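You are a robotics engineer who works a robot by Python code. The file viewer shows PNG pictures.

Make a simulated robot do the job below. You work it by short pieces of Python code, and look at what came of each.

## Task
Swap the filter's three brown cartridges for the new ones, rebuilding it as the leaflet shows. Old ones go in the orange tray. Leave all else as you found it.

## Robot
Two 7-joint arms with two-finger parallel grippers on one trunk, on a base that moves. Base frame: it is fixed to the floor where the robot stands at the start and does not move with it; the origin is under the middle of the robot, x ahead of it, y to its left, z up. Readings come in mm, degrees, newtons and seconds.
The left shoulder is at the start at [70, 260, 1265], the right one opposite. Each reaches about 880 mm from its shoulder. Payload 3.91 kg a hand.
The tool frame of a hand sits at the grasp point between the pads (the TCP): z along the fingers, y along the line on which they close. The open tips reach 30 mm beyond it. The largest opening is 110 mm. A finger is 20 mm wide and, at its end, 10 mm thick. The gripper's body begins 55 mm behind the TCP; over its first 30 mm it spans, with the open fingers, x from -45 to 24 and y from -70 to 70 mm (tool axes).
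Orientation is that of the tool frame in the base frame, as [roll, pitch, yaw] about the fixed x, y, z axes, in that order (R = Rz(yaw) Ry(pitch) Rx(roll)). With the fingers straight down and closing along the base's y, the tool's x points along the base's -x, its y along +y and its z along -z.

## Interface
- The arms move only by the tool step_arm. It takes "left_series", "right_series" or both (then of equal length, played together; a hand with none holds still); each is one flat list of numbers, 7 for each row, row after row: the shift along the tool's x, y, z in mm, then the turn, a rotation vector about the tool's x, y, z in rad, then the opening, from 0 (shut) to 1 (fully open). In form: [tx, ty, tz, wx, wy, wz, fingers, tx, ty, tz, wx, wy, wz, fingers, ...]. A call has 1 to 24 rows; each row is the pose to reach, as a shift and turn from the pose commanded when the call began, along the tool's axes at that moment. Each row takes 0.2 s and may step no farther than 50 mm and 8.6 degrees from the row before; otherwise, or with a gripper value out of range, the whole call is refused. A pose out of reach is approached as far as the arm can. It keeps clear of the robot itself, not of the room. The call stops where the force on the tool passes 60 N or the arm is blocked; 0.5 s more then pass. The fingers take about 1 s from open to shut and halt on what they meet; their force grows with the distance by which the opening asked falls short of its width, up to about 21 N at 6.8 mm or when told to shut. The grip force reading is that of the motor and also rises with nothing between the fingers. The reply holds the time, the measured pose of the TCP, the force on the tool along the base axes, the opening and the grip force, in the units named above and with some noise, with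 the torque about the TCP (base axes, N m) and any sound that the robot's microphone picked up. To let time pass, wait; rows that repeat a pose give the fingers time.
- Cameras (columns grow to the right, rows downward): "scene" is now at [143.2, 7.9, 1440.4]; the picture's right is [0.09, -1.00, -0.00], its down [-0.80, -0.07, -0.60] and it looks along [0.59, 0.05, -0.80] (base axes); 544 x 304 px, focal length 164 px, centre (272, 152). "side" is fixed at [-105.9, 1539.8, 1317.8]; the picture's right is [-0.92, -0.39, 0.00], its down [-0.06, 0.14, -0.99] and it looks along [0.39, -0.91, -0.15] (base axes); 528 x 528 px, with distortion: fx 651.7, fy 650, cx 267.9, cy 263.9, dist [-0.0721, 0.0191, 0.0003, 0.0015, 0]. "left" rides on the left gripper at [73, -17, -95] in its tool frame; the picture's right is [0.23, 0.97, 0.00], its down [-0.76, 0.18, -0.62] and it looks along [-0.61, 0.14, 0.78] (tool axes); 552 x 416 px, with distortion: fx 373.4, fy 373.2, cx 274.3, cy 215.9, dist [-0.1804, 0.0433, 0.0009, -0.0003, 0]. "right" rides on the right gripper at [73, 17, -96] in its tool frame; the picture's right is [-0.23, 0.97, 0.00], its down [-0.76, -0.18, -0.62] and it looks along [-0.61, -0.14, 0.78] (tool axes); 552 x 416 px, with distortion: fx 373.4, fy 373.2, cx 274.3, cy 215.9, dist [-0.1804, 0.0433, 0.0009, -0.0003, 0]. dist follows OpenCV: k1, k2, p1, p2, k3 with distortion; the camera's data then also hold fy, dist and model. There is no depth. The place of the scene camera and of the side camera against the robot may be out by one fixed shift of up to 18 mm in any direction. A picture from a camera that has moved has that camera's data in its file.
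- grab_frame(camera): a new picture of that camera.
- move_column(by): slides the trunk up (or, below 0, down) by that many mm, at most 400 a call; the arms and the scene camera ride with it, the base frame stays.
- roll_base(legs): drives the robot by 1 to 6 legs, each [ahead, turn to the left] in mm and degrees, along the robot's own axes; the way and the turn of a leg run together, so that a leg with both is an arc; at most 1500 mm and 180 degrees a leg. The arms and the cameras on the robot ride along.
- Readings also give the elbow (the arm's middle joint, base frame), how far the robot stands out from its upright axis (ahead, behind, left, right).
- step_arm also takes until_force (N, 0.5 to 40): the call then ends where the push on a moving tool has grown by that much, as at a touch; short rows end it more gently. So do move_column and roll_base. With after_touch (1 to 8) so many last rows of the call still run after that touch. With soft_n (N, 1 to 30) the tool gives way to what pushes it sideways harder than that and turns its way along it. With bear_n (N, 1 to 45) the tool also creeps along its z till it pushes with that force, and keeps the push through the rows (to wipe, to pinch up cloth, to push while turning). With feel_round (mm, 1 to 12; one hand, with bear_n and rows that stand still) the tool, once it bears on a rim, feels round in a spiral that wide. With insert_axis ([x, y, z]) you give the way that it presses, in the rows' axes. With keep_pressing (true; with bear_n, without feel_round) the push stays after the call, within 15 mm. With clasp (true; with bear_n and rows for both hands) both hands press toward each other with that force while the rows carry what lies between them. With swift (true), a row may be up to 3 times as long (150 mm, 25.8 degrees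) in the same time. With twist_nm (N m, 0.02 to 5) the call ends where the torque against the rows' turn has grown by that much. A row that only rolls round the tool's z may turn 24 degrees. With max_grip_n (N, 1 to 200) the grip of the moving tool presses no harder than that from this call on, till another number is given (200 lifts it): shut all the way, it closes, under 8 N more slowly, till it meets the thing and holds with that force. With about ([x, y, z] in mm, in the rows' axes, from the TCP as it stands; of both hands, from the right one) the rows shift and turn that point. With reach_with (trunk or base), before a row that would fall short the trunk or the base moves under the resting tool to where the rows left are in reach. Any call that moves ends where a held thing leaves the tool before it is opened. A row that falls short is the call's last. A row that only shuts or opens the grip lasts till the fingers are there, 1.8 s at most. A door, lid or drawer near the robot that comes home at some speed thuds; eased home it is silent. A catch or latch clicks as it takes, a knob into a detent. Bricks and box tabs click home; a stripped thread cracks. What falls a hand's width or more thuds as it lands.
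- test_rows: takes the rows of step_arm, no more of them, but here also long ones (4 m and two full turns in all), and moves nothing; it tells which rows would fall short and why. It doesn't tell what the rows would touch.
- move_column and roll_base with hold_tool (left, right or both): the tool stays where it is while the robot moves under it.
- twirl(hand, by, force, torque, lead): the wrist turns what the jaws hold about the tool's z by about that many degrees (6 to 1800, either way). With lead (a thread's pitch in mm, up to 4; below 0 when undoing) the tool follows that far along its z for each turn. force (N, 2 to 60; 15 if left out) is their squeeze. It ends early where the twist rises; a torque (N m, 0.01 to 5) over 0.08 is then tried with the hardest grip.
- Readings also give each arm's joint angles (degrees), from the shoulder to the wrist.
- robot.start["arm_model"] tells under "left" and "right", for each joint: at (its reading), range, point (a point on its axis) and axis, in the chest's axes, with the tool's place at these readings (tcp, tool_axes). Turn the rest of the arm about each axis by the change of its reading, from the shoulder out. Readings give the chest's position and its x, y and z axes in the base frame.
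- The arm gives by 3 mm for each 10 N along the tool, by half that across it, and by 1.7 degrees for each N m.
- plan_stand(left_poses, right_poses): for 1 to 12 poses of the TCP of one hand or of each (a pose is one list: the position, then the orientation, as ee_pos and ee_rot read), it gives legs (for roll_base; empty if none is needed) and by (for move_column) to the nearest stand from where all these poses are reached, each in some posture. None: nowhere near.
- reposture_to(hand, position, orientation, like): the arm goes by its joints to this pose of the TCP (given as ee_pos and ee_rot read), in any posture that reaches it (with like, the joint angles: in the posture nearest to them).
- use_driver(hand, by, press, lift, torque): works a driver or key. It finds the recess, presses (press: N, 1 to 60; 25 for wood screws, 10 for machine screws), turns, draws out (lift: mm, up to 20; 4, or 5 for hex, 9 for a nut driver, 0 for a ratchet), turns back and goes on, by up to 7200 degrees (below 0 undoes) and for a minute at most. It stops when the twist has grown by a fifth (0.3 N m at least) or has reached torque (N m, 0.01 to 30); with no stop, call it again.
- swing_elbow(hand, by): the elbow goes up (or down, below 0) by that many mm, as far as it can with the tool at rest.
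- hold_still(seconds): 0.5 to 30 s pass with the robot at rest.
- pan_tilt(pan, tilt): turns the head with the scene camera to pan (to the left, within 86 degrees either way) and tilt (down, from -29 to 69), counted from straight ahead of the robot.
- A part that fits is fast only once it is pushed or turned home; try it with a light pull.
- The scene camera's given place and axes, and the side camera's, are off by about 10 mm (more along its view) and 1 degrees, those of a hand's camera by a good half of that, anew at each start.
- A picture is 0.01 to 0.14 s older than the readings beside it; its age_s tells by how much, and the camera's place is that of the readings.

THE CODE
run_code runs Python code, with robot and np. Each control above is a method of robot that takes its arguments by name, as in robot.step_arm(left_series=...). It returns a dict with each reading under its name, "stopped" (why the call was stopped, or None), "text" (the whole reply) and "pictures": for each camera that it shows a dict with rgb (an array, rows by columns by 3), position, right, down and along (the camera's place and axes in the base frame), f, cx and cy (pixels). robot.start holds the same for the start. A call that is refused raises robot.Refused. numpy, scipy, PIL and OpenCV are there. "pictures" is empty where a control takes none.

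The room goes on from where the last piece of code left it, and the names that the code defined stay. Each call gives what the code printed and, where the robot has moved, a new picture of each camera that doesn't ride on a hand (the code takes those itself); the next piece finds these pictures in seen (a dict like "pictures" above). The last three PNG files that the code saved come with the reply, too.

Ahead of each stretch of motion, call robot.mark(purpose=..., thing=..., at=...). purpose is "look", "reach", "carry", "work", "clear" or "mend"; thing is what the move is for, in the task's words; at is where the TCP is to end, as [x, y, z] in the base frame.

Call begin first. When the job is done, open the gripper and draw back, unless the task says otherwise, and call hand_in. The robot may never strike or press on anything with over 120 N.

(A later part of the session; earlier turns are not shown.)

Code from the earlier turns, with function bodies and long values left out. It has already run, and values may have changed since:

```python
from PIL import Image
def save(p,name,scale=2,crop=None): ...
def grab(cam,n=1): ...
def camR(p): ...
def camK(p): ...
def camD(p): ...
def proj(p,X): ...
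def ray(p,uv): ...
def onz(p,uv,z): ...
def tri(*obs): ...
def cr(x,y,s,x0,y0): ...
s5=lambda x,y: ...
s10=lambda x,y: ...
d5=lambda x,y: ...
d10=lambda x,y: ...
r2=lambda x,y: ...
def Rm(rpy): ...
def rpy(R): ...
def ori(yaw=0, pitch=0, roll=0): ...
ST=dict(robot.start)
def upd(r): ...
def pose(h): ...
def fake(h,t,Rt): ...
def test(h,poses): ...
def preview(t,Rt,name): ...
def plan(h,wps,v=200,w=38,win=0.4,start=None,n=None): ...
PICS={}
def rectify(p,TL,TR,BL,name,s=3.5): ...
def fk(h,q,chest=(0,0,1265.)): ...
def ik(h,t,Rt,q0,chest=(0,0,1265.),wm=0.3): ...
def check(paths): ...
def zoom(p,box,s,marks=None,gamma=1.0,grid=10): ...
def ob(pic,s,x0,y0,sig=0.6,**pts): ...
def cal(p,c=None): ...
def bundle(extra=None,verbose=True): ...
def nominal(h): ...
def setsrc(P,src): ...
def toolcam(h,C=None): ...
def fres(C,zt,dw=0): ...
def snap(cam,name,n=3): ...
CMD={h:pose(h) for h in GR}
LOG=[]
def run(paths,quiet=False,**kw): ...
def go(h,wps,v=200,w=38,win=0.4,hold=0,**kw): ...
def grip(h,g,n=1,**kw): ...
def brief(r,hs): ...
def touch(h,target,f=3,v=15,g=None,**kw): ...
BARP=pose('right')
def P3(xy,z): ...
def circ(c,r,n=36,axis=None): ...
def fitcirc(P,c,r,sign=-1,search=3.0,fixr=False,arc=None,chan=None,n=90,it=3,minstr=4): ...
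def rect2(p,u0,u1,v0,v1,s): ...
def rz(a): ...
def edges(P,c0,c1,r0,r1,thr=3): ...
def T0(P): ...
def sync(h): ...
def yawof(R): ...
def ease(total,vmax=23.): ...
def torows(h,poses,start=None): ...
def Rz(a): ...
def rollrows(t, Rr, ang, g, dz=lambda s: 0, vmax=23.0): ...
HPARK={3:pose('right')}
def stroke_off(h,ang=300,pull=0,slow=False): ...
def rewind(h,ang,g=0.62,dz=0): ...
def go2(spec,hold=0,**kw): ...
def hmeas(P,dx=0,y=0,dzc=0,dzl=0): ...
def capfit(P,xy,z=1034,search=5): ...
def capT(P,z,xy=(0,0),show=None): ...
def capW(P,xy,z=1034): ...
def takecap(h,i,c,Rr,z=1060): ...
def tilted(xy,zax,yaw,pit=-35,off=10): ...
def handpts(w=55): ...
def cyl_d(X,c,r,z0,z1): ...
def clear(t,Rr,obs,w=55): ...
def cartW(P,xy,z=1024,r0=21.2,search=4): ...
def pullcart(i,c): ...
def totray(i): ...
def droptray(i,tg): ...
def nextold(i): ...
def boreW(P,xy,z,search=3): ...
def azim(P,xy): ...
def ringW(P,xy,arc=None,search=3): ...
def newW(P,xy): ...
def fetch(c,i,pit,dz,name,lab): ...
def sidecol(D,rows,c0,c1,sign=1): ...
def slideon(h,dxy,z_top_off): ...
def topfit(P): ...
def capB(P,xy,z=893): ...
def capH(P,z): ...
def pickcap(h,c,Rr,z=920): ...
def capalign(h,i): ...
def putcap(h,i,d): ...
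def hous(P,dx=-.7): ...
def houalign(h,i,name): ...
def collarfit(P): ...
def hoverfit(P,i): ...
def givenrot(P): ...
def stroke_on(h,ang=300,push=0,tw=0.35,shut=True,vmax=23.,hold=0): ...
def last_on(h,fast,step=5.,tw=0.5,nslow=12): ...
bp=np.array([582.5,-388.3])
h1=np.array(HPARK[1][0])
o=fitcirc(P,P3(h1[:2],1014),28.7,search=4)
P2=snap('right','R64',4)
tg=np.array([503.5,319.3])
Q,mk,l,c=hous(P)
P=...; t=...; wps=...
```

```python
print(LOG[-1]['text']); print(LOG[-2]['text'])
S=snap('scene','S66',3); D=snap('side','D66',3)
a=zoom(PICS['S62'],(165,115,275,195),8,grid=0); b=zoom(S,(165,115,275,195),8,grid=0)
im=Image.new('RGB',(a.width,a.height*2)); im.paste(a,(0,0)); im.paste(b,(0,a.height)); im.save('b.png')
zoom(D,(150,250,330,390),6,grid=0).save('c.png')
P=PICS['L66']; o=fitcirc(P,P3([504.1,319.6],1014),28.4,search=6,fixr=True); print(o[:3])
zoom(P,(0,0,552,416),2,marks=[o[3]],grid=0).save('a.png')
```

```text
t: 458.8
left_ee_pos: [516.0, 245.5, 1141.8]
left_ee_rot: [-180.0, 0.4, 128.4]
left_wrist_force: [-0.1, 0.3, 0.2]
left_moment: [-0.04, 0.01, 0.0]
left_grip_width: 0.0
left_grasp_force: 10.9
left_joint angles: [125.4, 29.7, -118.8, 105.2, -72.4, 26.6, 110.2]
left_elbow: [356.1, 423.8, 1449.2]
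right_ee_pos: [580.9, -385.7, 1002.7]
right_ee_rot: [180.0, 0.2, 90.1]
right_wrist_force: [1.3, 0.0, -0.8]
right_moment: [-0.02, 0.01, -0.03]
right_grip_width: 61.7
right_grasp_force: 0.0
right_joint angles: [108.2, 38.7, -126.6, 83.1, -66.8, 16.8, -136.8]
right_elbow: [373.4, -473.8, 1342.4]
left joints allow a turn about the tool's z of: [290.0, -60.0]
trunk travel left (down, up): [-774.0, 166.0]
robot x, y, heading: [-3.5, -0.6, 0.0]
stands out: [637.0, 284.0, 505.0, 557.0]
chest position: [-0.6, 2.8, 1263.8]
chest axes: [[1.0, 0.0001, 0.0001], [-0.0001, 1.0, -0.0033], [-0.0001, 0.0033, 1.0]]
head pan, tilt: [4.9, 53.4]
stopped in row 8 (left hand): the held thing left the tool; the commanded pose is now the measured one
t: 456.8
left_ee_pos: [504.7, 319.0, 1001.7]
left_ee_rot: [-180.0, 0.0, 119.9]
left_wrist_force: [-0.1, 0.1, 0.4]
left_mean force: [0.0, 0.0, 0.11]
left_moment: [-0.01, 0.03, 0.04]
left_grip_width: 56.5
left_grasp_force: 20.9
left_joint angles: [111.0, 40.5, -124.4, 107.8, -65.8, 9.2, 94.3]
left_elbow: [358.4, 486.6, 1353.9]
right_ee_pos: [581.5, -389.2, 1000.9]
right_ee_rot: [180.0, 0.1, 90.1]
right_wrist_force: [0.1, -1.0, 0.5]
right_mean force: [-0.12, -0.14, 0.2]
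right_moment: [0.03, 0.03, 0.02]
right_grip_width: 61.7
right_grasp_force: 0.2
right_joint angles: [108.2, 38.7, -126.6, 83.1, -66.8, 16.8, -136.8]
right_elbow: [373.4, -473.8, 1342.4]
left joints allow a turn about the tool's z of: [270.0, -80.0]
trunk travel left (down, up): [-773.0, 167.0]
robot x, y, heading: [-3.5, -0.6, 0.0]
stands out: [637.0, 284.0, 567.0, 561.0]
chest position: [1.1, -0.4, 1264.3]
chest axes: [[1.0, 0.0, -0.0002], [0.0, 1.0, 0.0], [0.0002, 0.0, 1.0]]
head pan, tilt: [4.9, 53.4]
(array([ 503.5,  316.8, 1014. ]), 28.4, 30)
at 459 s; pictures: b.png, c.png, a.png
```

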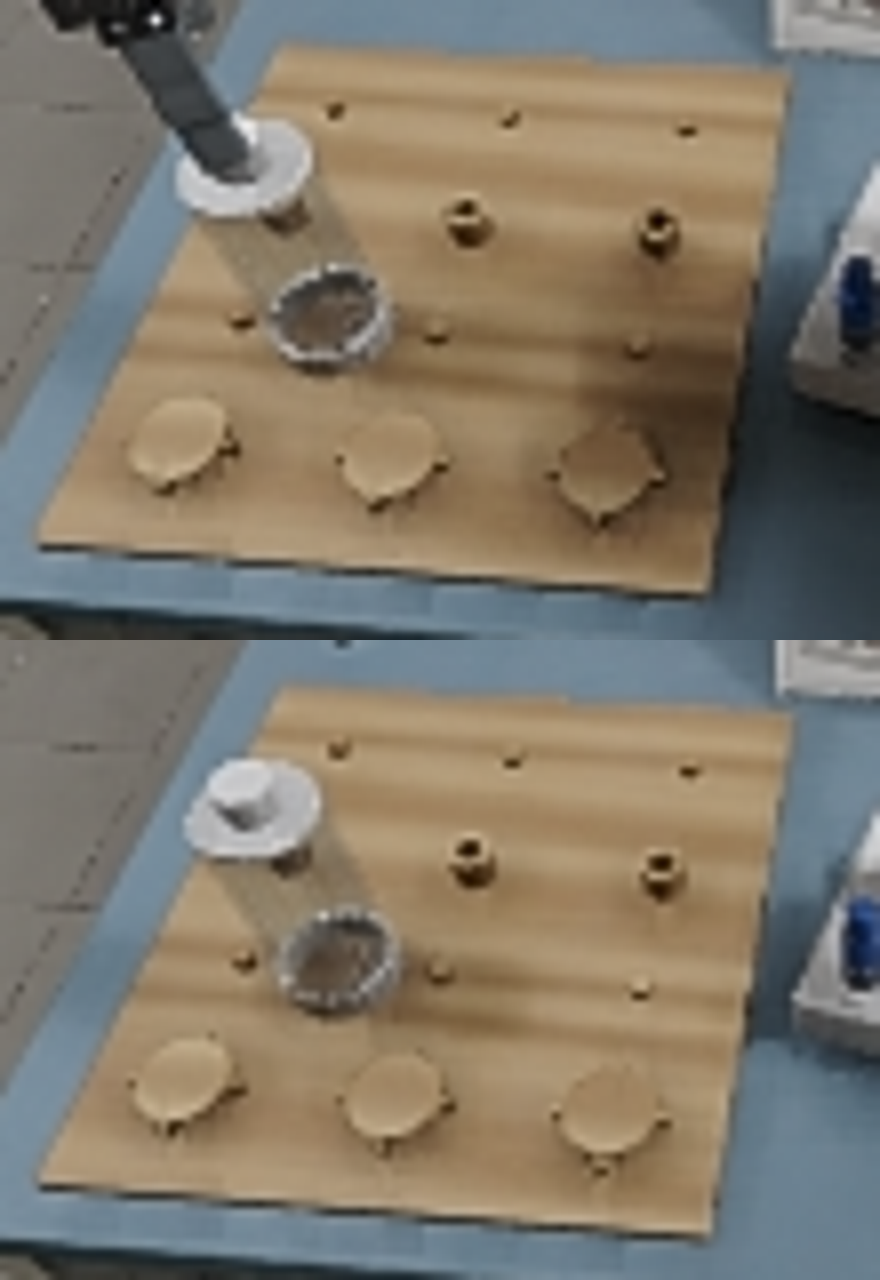

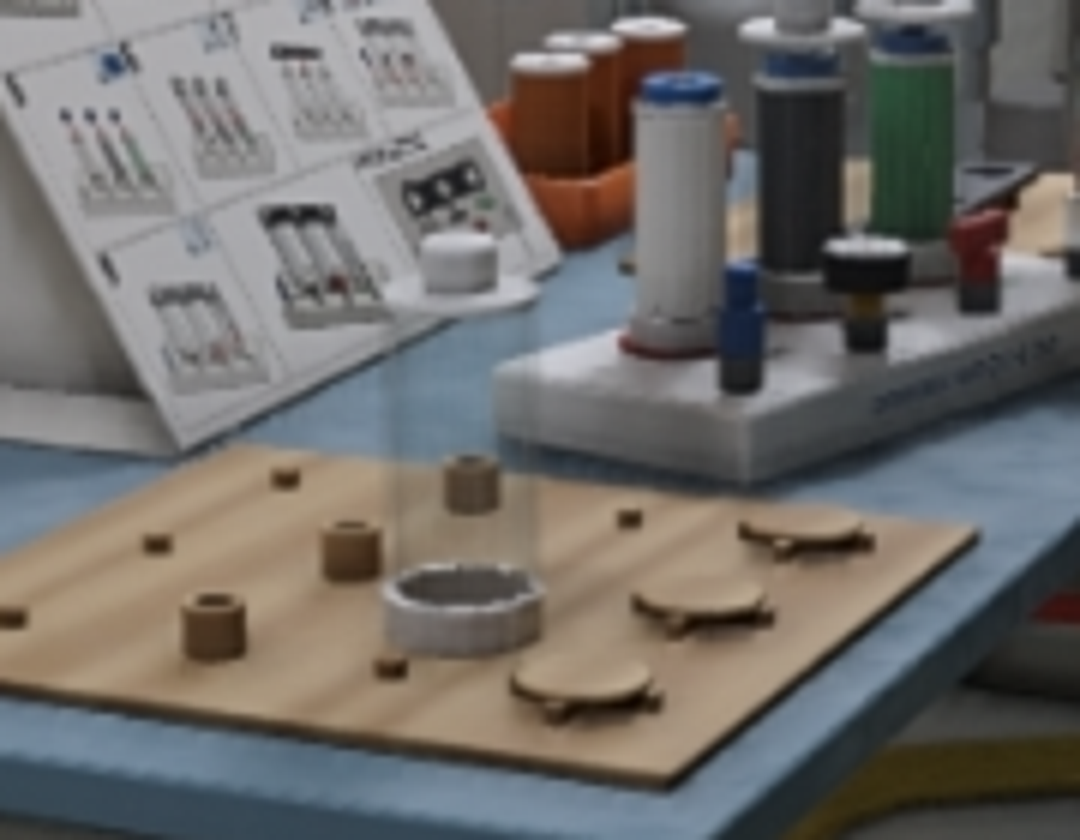

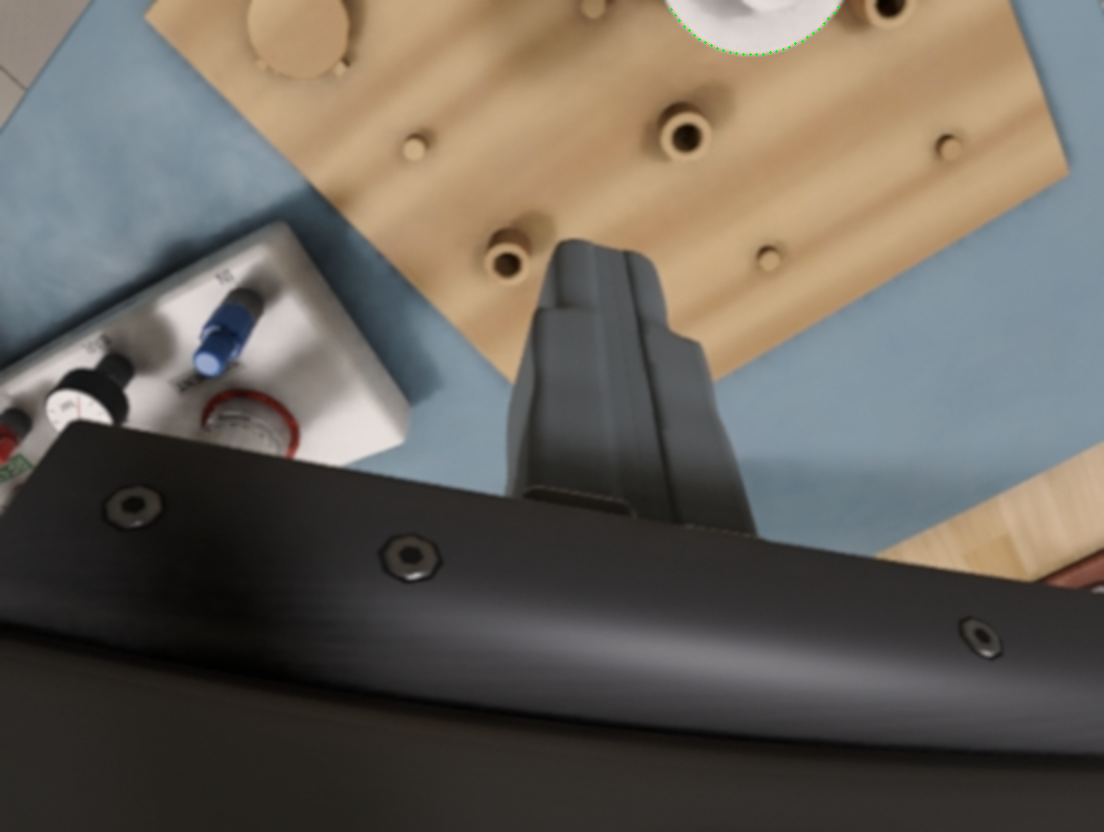

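```python
robot.mark(purpose='mend',thing='clear housing for SEDIMENT',at=[503.5,317,1002])
sync('left')
r=go('left',[(P3([507,298],1115),ori(302),0.67,110),(P3([503.5,317],1078),ori(300),0.68,90)])
P=snap('left','L67',4); o=fitcirc(P,P3([503.5,317],1014),28.4,search=5); print(o[:3],pose('left')[0])
zoom(P,(100,0,450,330),3,marks=[o[3]],grid=0).save('a.png')
```

```text
left pos [ 504.6  314.9 1078.7] rpy [  0.2   0.  -59.9] F [-0.4, 0.0, -0.3] M [0.02, 0.01, 0.02] w 77.3 gf 0.1 q [ 122   39 -125  109  -69   18   96]
   t 460.8 cz 1265.7 stopped: None 
(array([ 504.5,  317.1, 1014. ]), np.float64(28.37635133705247), 81) [ 504.6  314.9 1078.7]
at 461 s; pictures: scene, side, a.png
```

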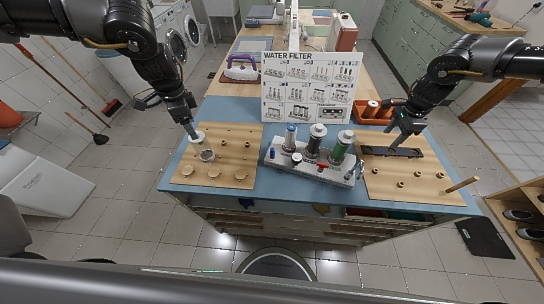

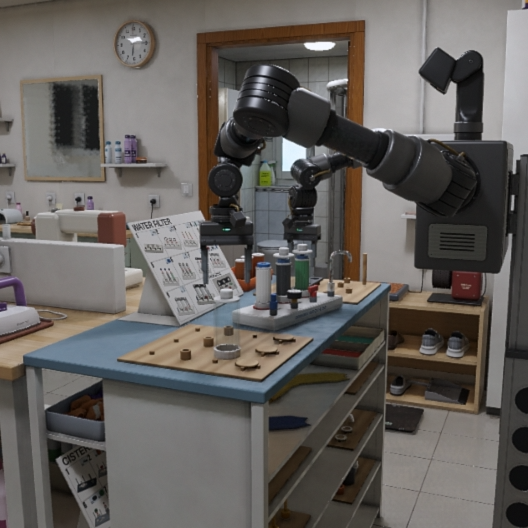

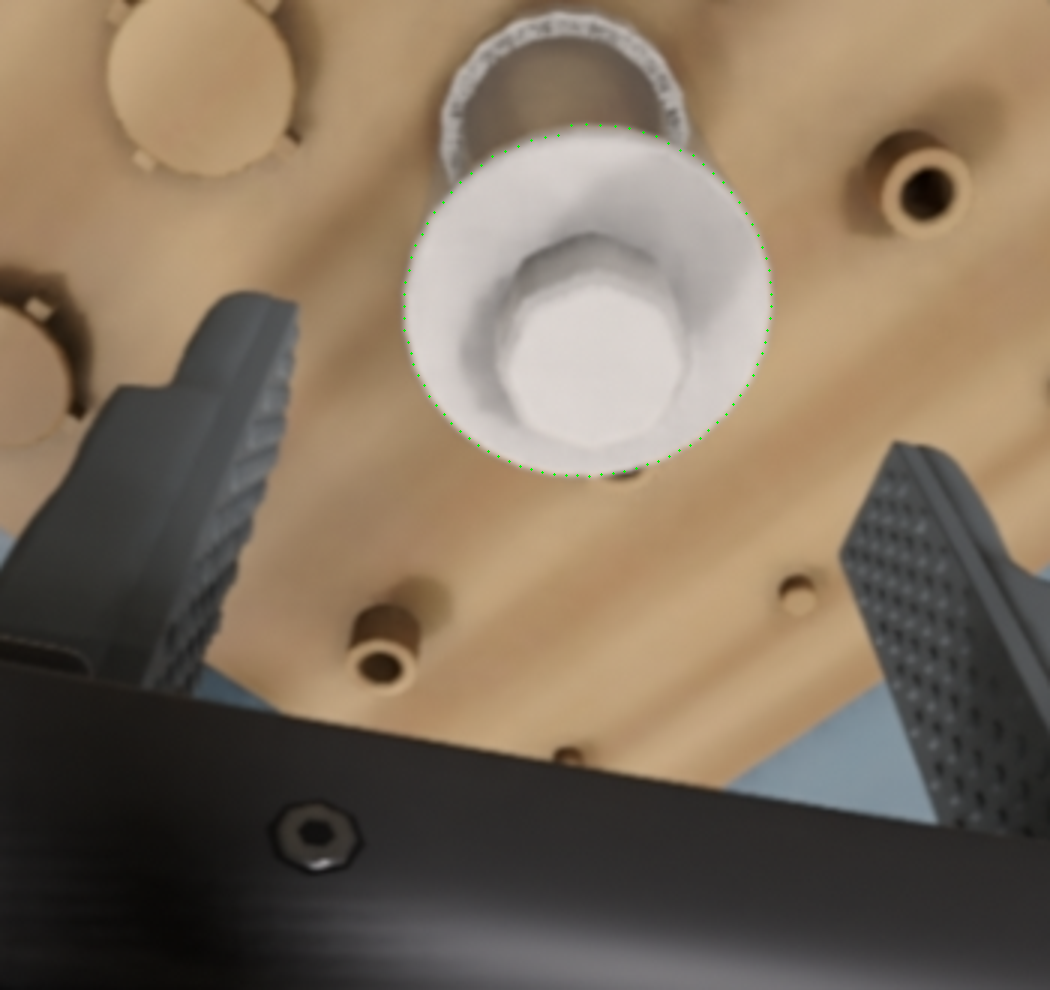

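```python
sync('left'); tg=np.array([503.8,316.9])
r=go('left',[(P3(tg,1058),ori(300),0.67,120),(P3(tg,1002),ori(300),0.64,110)])
P=snap('left','L68',3); Q,mk,l,c=hous(P)
d=(Rz(-60)@np.array([l[0]+0.9,l[1]-0.6,0])); print('shift',d)
if np.linalg.norm(d)<3:
    t,Rr=CMD['left']; t2=t+d if np.linalg.norm(d)>0.7 else t
    r=run({'left':[(t2,Rr,0.6),(t2,Rr,0),(t2,Rr,0)]},max_grip_n=200)
    P=snap('left','L69',3); hous(P)
    t,Rr=CMD['left']
    r=go('left',[(t+[0,0,15],None,0)],v=35)
    P=snap('left','L70',3); Q,mk,l,c=hous(P)
zoom(P,(100,0,450,330),3,marks=mk,grid=0).save('a.png')
```

```text
left pos [ 502.4  317.1 1002.4] rpy [ -0.1   0.2 -60.6] F [0.5, -0.2, -0.4] M [0.01, 0.01, -0.01] w 70.5 gf 0.0 q [ 111   40 -124  108  -66    9   95]
   t 462.7 cz 1265.3 stopped: None 
in hand: lid [-0.8  1.1 12.5] 90 collar [   0.7    0.8 -118. ] 28
shift [0.4 0.2 0. ]
left pos [ 503.   317.1 1001.6] rpy [ -0.1   0.2 -60.6] F [-1.4, -0.7, 1.3] M [0.03, 0.06, 0.01] w 56.3 gf 20.7 q [ 111   40 -124  108  -66    9   95]
   t 464.1 cz 1265.3 stopped: None 
in hand: lid [-1.5  0.4 12.5] 90 collar [   0.2    0.9 -118. ] 32
left pos [ 502.5  316.1 1017.5] rpy [ -0.1   0.1 -60.6] F [0.3, -0.7, -1.3] M [0.0, 0.02, -0.06] w 56.3 gf 21.4 q [ 113   40 -124  109  -67   10   95]
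   t 465.6 cz 1265.3 stopped: None 
in hand: lid [-1.5  0.4 12.5] 90 collar [   0.    1. -118.] 45
at 466 s; pictures: scene, side, a.png
```

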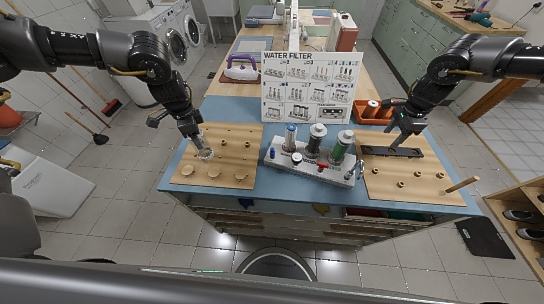

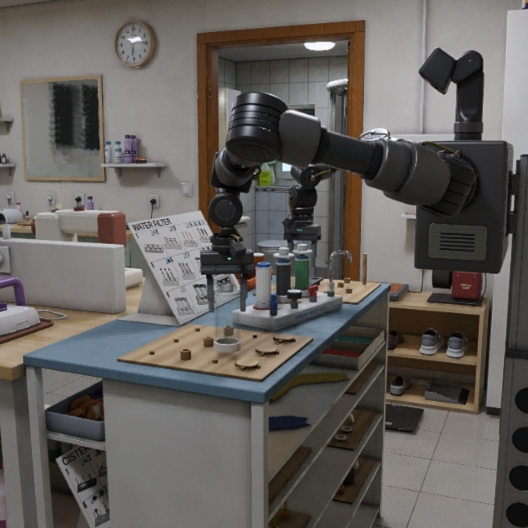

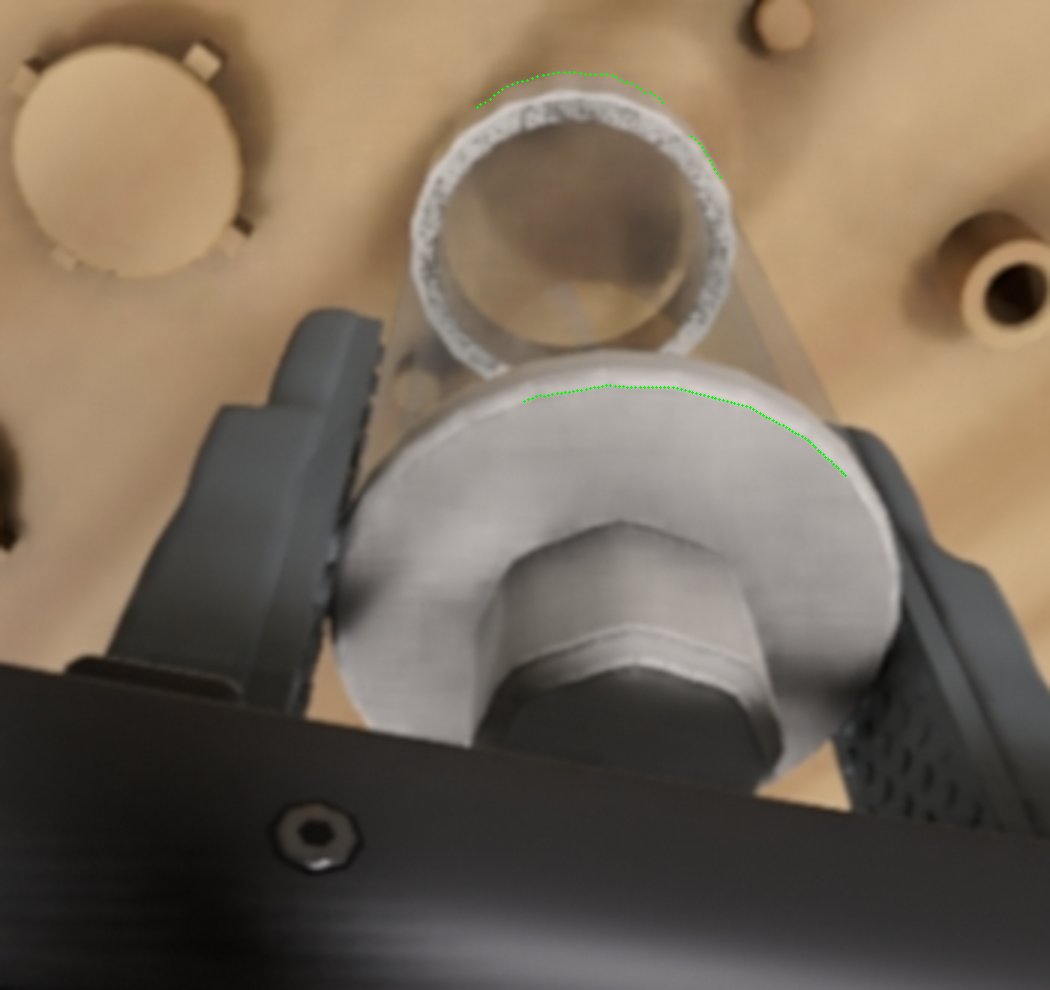

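```python
robot.mark(purpose='carry',thing='clear housing onto the SEDIMENT seat',at=[558.3,-14.8,1044])
t,Rr=CMD['left']
wps=[(P3(t[:2]+[1,-4],1045),ori(300),0,70),(P3(t[:2]+[12,-70],1120),ori(307),0,140),(P3([538,110],1184),ori(320),0),(P3([556,-2],1186),ori(329),0),(P3([558.3,-14.8],1164),ori(330),0,80)]
r=go('left',wps,v=160,win=0.6)
P=snap('left','L71',4)
g,cp,co=hoverfit(P,1); hous(P)
zoom(P,(100,0,450,330),3,marks=[g[3],co[3],cp[3]],grid=0).save('a.png')
```

```text
left pos [ 559.1  -16.2 1164.2] rpy [  0.1   0.1 -30. ] F [0.2, -0.2, -2.4] M [0.02, -0.02, 0.03] w 56.3 gf 20.6 q [ 122   -9 -117   69  -72   41  137]
   t 469.9 cz 1263.9 stopped: None 
ring [560.3 -16.2 914. ] 59
cap [ 558.8  -16.6 1034. ] 83
collar top [ 560.1  -15.9 1063.7] 29.53 65
in hand: lid [-1.5  0.3 12.5] 90 collar [   0.2    1.3 -118. ] 36
at 470 s; pictures: scene, side, a.png
```

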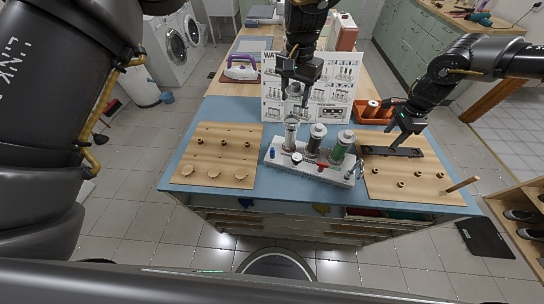

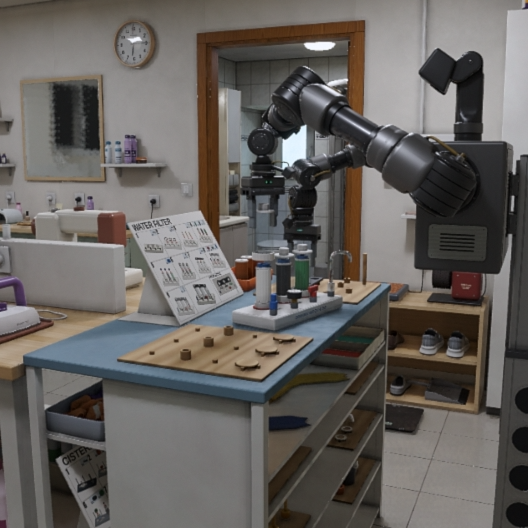

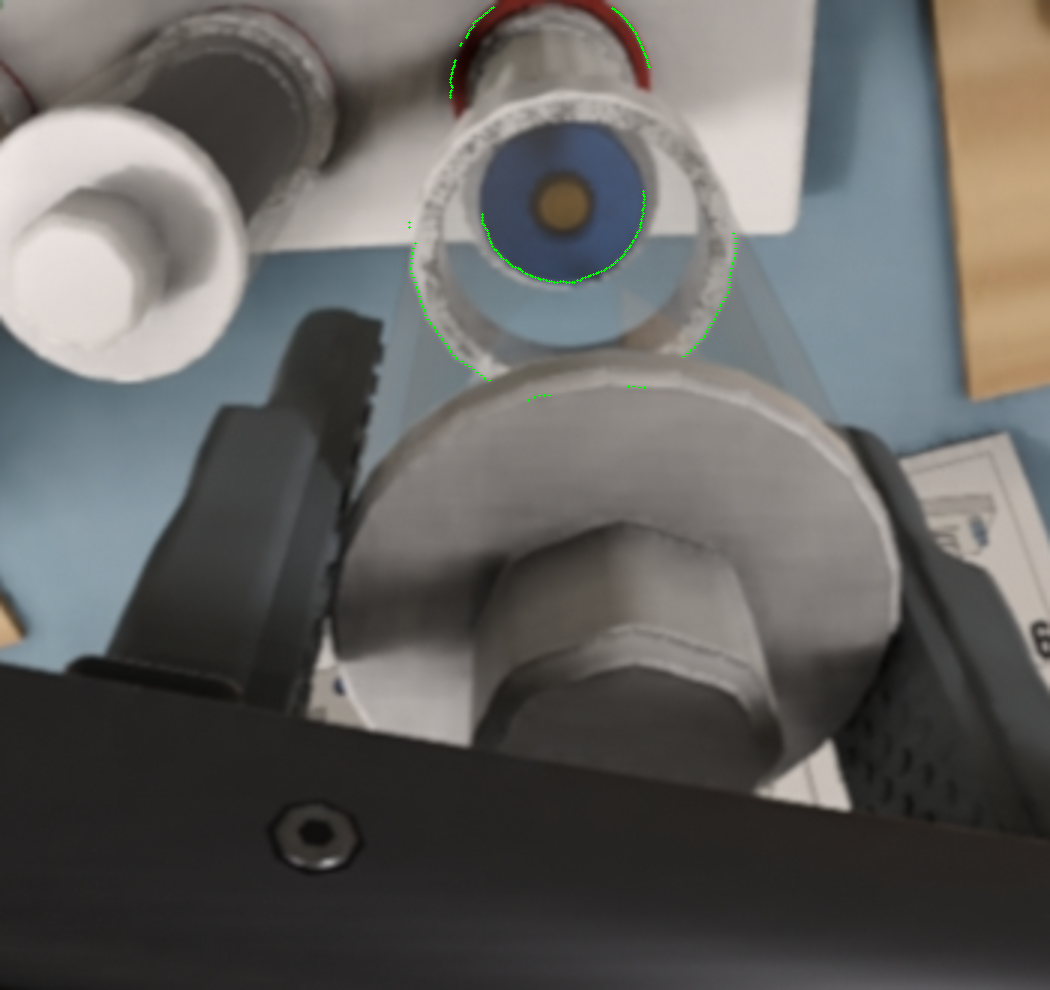

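```python
sync('left'); t,Rr=CMD['left']; tx=t[:2]+[-0.2,-0.3]; Rr=ori(330)
p=[(P3(tx,z),Rr,0) for z in np.linspace(t[2]-3,1132,7)]
r=run({'left':p},until_force=4)
if not r['stopped']:
    t,Rr=CMD['left']
    r=go('left',[([t[0],t[1],1051],None,None)],v=90)
P=snap('left','L72',4)
Q,mk,l,c=hous(P)
z=pose('left')[0][2]
gq=fitcirc(Q,[0,0,914-z],29.45,sign=-1,search=3,chan=(1,-1,0),arc=(130,230),fixr=True,n=90,minstr=6); print('ring in hand frame',gq[0],gq[2])
hmeas(P,dzc=1035-z)
zoom(P,(170,0,420,260),4,marks=mk+[gq[3]],grid=0).save('a.png')
```

```text
left pos [ 558.3  -15.7 1130.5] rpy [  0.    0.1 -30. ] F [1.1, -0.1, -1.2] M [0.03, 0.02, -0.01] w 56.3 gf 21.5 q [ 118   -9 -116   71  -70   37  139]
   t 471.8 cz 1263.9 stopped: None 
left pos [ 559.   -17.1 1051.4] rpy [  0.    0.1 -30. ] F [0.2, 0.3, -0.5] M [0.0, -0.01, 0.02] w 56.3 gf 21.4 q [ 111   -8 -118   73  -66   28  142]
   t 473.7 cz 1263.5 stopped: None 
in hand: lid [-1.5  0.3 12.5] 90 collar [  -0.1    0.5 -118. ] 52
ring in hand frame [   0.1    0.4 -137.4] 83
cart [ -1.4  -0.8 -27.4] 35 lid [-1.5  0.3 12.5] 90 collar [  -0.1    0.9 -118. ] 53
at 474 s; pictures: scene, side, a.png
```

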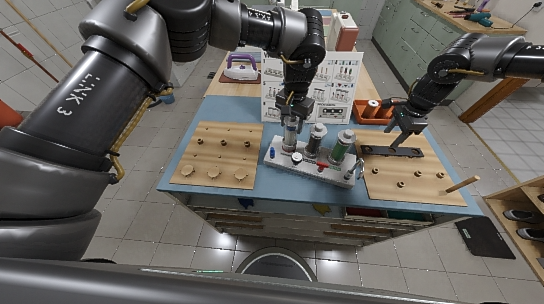

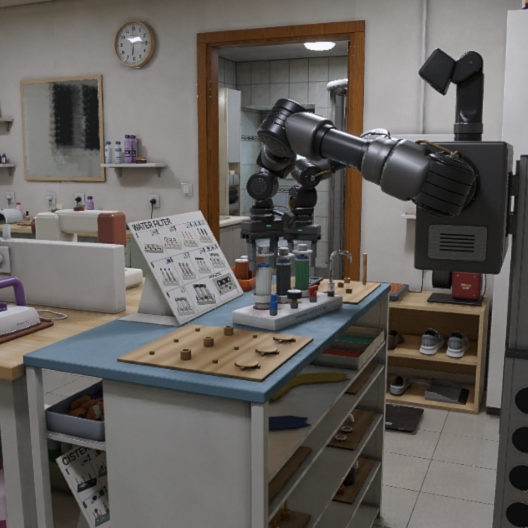

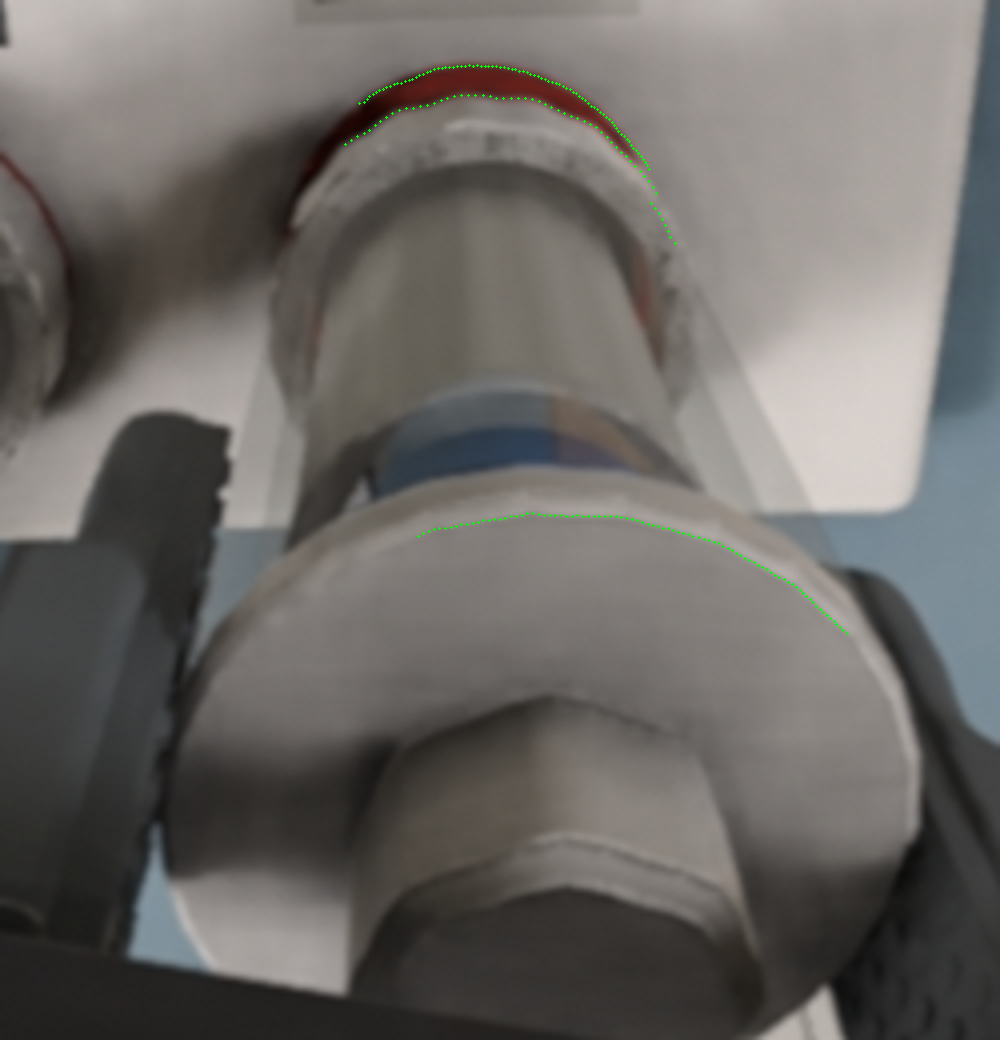

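```python
t,Rr=CMD['left']; tx=t[:2]+[-0.45,0.05]
p=[(P3(tx,z),Rr,0) for z in np.arange(t[2]-1.5,1037,-1.5)]
r=run({'left':p},until_force=4)
z=pose('left')[0][2]
P=snap('left','L73',3); Q,mk=hmeas(P,dzc=1035-z)
if r['stopped'] and 1041<z<1047.5:
    robot.mark(purpose='work',thing='screw the SEDIMENT housing down',at=[558.5,-16.5,1035])
    t,Rr=CMD['left']; t=np.array([t[0],t[1],z-0.3]); A=290*ease(290)
    p=[(t+[0,0,-0.5],Rr,0),(t+[0,0,-1.0],Rr,0)]+[(t+[0,0,-1.0]+Rr[:,2]*(3*a/360),Rr@Rz(a),0) for a in A]
    c=check({'left':p}); print(c)
    if c.startswith('every row'):
        r=run({'left':p},bear_n=5,twist_nm=0.35)
        P=snap('left','L74',3); z=pose('left')[0][2]; Q,mk=hmeas(P,dzc=1035-z)
zoom(P,(170,0,420,260),4,marks=mk,grid=0).save('a.png')
```

```text
left pos [ 558.1  -17.4 1045.8] rpy [  0.    0.2 -30. ] F [-1.0, 1.4, -1.5] M [-0.04, 0.02, -0.01] w 56.3 gf 21.6 q [ 110   -8 -118   73  -65   28  142]
   t 475.4 cz 1263.5 stopped: stopped in row 6 (left hand): the force on the tool changed by as much as was asked; the commanded pose now lies on the row's line, as far along as the tool got ["stopped in row 6 (left hand): the force on the tool changed by as much as was asked; the commanded pose now lies on the row's line, as far along as the tool got"]
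cart [ -0.1  -0.4 -21.8] 14 lid [-1.5  0.3 12.5] 90 collar [  -0.     0.4 -118. ] 54
every row is in reach
left pos [ 558.5  -15.2 1042.8] rpy [ 0.  -0.1 40.2] F [-1.4, 2.5, 4.2] M [0.27, 0.13, 0.03] w 56.3 gf 20.7 q [ 123  -17 -148   81  -24   40 -124]
   t 479.2 cz 1263.5 stopped: None 
cart [ -1.1   0.3 -18.8] 49 lid [-1.4  0.4 12.5] 90 collar [  -0.5    0.1 -118. ] 51
at 479 s; pictures: scene, side, a.png
```

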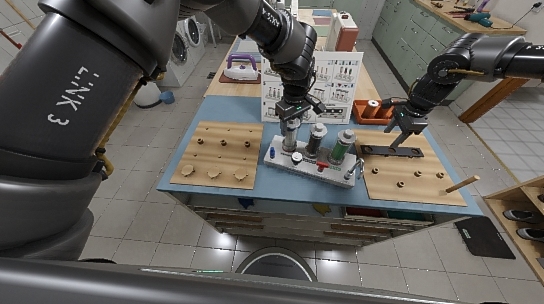

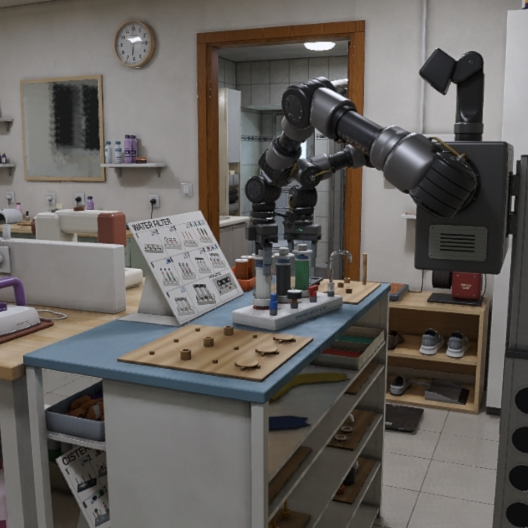

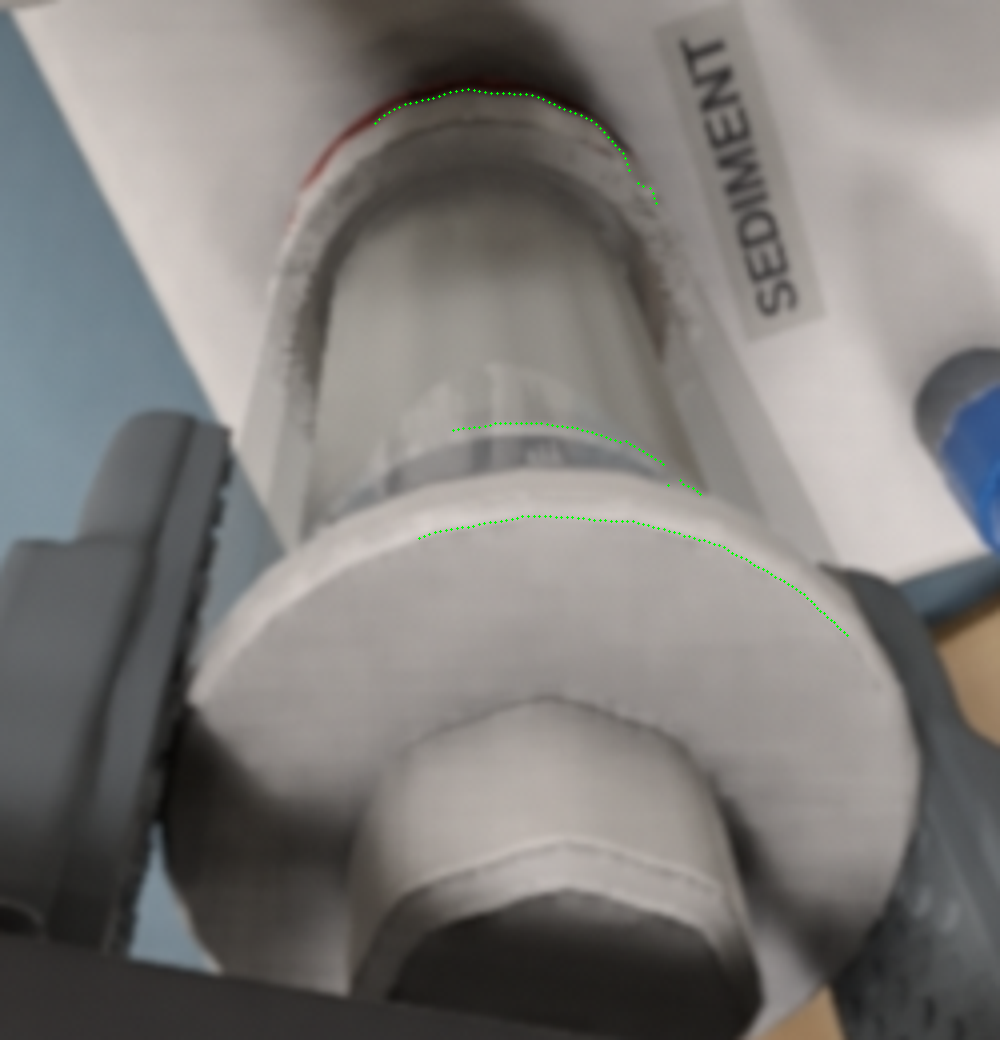

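```python
print(CMD['left'][0],yawof(CMD['left'][1]))
for k in range(2):
    r=rewind('left',290,dz=0.7 if k==0 else 0)
    if r['stopped']: break
    r=stroke_on('left',290,push=0.5 if k==0 else 0)
    P=snap('left','L7%d'%(5+k),3); hmeas(P,dzc=1035-pose('left')[0][2])
    if r['stopped']: break
Q,mk=hmeas(P)
zoom(P,(170,0,420,260),4,marks=mk,grid=0).save('a.png')
```

```text
[ 558.7  -15.6 1041.5] 40.2
left pos [ 559.2  -15.1 1040.5] rpy [ -0.1   0.  -29.5] F [-0.3, 0.2, -0.3] M [0.03, -0.03, 0.0] w 68.2 gf 0.0 q [ 106   -7 -112   71  -72   23  139]
   t 483.6 cz 1263.9 stopped: None 
left pos [ 558.4  -15.1 1038.4] rpy [-0.1 -0.1 39.7] F [-0.8, 1.8, 2.6] M [0.01, -0.1, 0.04] w 56.9 gf 21.5 q [ 114  -10 -128   77  -52   32 -140]
   t 487.4 cz 1262.6 stopped: None 
cart [ -1.1  -0.2 -14.4] 44 lid [-0.7  0.8 12.5] 90 collar [   0.1    0.6 -118. ] 51
left pos [ 557.5  -15.6 1037.7] rpy [  0.    0.  -29.7] F [-0.7, -0.2, -0.2] M [-0.02, -0.01, 0.03] w 68.7 gf 0.1 q [ 107   -8 -114   72  -70   24  140]
   t 491.4 cz 1262.4 stopped: None 
left pos [ 558.   -15.1 1036. ] rpy [-0.1  0.  39.8] F [-1.5, 2.9, 1.9] M [0.24, 0.19, -0.01] w 55.8 gf 20.9 q [ 114  -10 -128   76  -53   32 -141]
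   t 495.2 cz 1263.8 stopped: None 
cart [ -0.9  -0.1 -12. ] 35 lid [-0.7  1.1 12.5] 90 collar [   0.2    0.6 -118. ] 51
cart [ -1.3  -0.4 -11. ] 33 lid [-0.7  1.1 12.5] 90 collar [   0.2    0.6 -118. ] 51
at 495 s; pictures: scene, side, a.png
```

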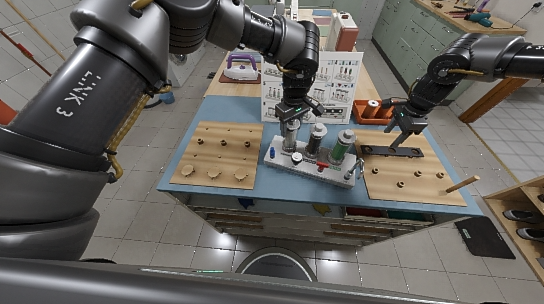

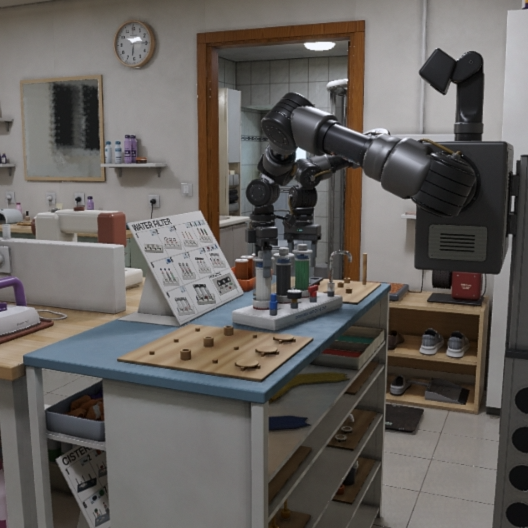

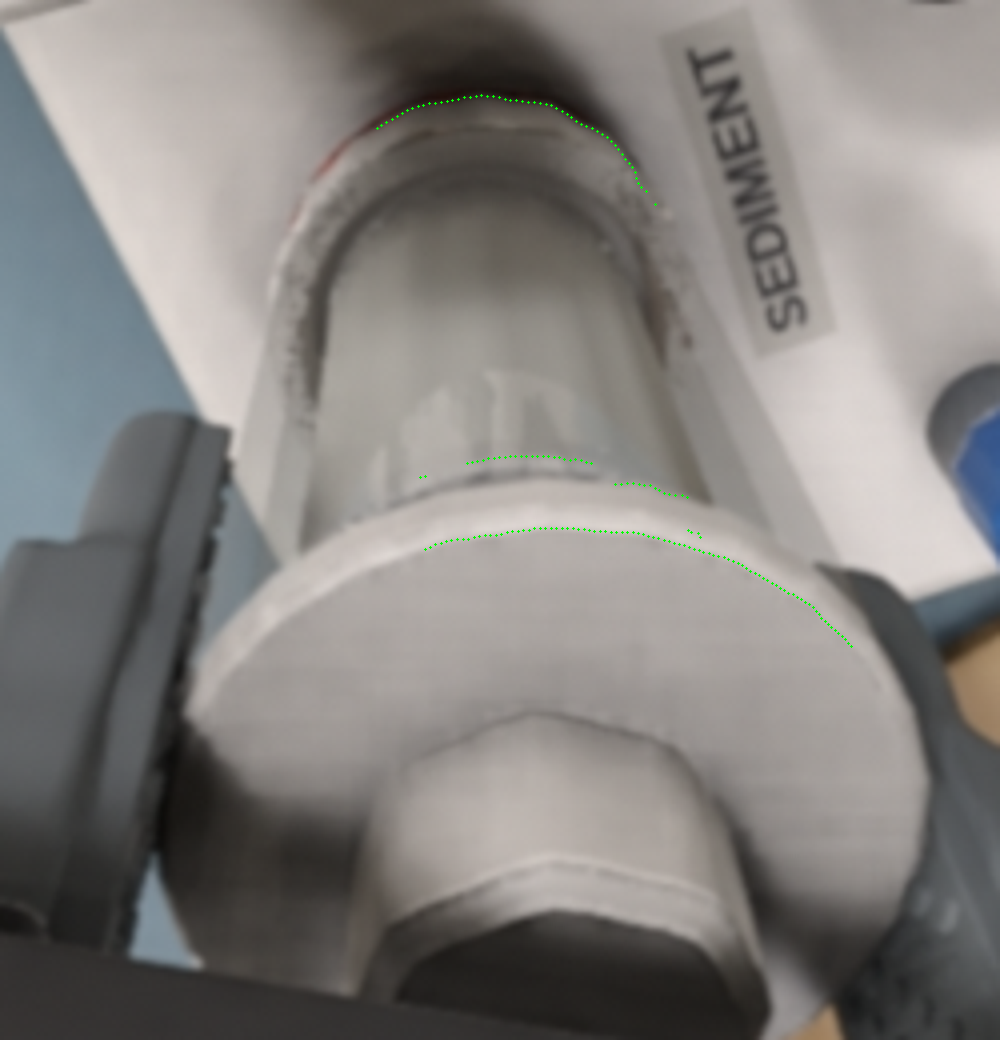

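```python
t,Rr=CMD['left']; t=t+[-0.1,0.3,0.3]
r=run({'left':[(t,Rr,0.62)]+rollrows(t,Rr,255,0.62)})
r=last_on('left',200,step=3.5,tw=0.55)
P=snap('left','L77',3); Q,mk=hmeas(P,dx=0.8)
zoom(P,(170,0,420,260),4,marks=mk,grid=0).save('a.png')
```

```text
left pos [ 558.7  -15.4 1037.4] rpy [ -0.2  -0.2 -64.8] F [-0.5, 1.6, 0.0] M [-0.01, 0.0, 0.04] w 67.8 gf 0.0 q [ 106   -7 -113   71  -71   23  104]
   t 498.6 cz 1264.3 stopped: None 
[  9.  27.  48.  69.  91. 112. 133. 154. 175. 191. 200. 204. 207. 210. 214. 218. 221. 224. 228. 232. 235. 238. 242.]
left pos [ 558.1  -15.5 1034. ] rpy [-0.1 -0.1 74.9] F [-0.4, 0.3, 0.1] M [0.17, 0.14, -0.47] w 56.6 gf 20.7 q [ 112  -10 -125   76  -57   30 -108]
   t 503.4 cz 1264.9 stopped: stopped in row 19 (left hand): the torque grew by the amount asked; the commanded pose is now the measured one ['stopped in row 19 (left hand): the torque grew by the amount asked; the commanded pose is now the measured one']
cart [  0.5   1.1 -11. ] 28 lid [ 0.8  1.  12.5] 87 collar [   1.2    1.2 -118. ] 54
at 503 s; pictures: scene, side, a.png
```

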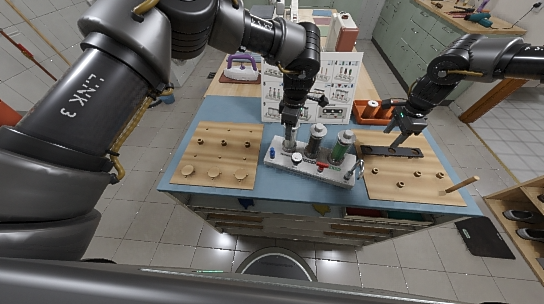

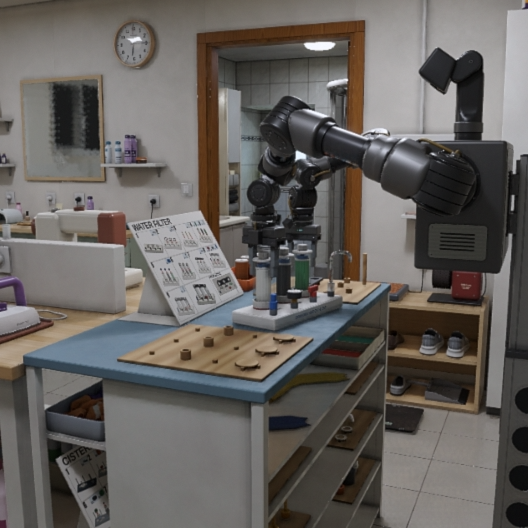

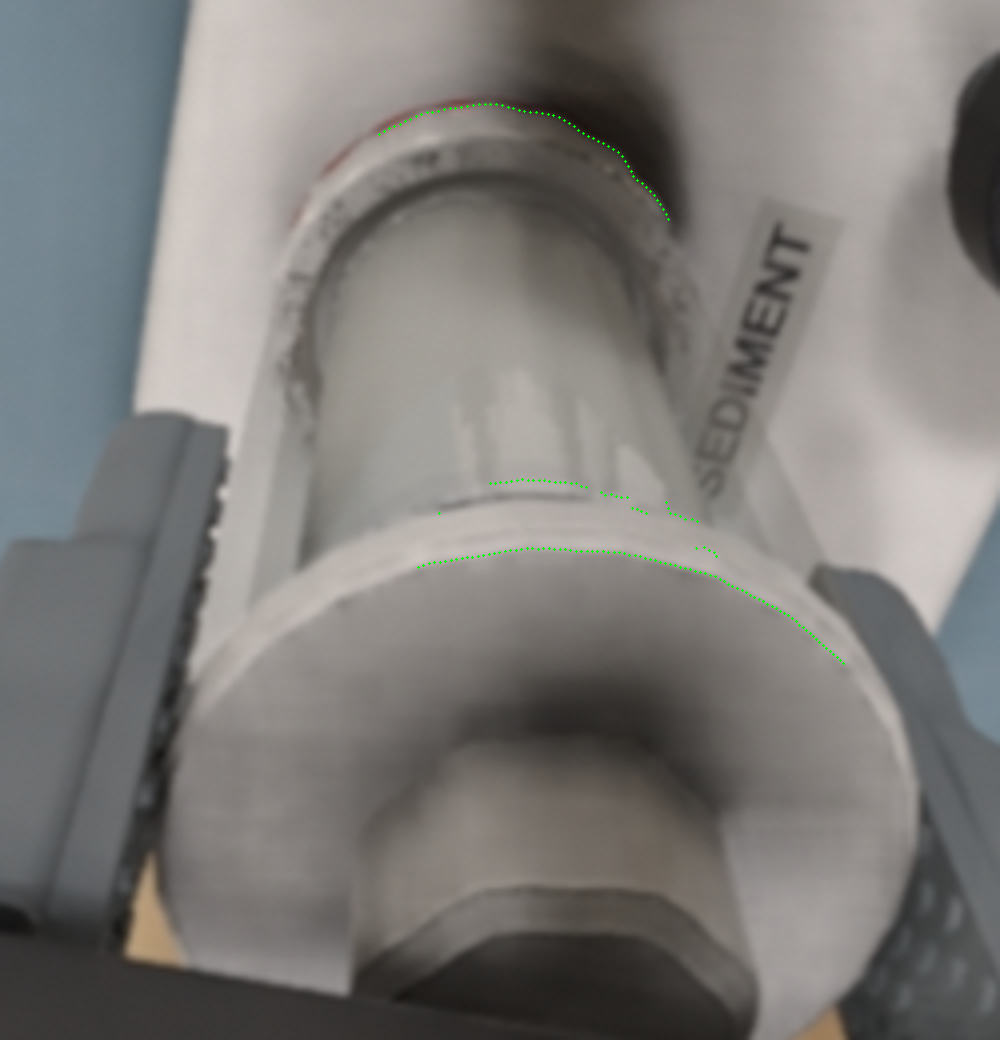

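```python
P=snap('right','R78',4)
ims=[]
for nm in ['R3','R4','R5','R6','R7','R8','R78']:
    if nm in PICS:
        Pq=PICS[nm]; print(nm,Pq['tool'][0],round(yawof(Pq['tool'][1]),1),Pq['w']); ims.append(zoom(Pq,(100,0,450,330),1.3,grid=0))
W,H=ims[0].size; im=Image.new('RGB',(W*4,H*2))
for i,a in enumerate(ims): im.paste(a,((i%4)*W,(i//4)*H))
im.save('a.png')
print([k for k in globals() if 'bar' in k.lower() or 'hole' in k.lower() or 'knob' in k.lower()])
```

```text
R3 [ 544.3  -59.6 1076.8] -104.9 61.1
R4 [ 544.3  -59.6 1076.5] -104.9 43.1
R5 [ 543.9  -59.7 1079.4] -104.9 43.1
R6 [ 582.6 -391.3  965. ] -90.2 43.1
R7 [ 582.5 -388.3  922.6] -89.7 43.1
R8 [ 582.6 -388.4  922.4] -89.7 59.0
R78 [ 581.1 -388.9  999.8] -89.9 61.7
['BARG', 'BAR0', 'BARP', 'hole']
at 503 s; pictures: a.png
```

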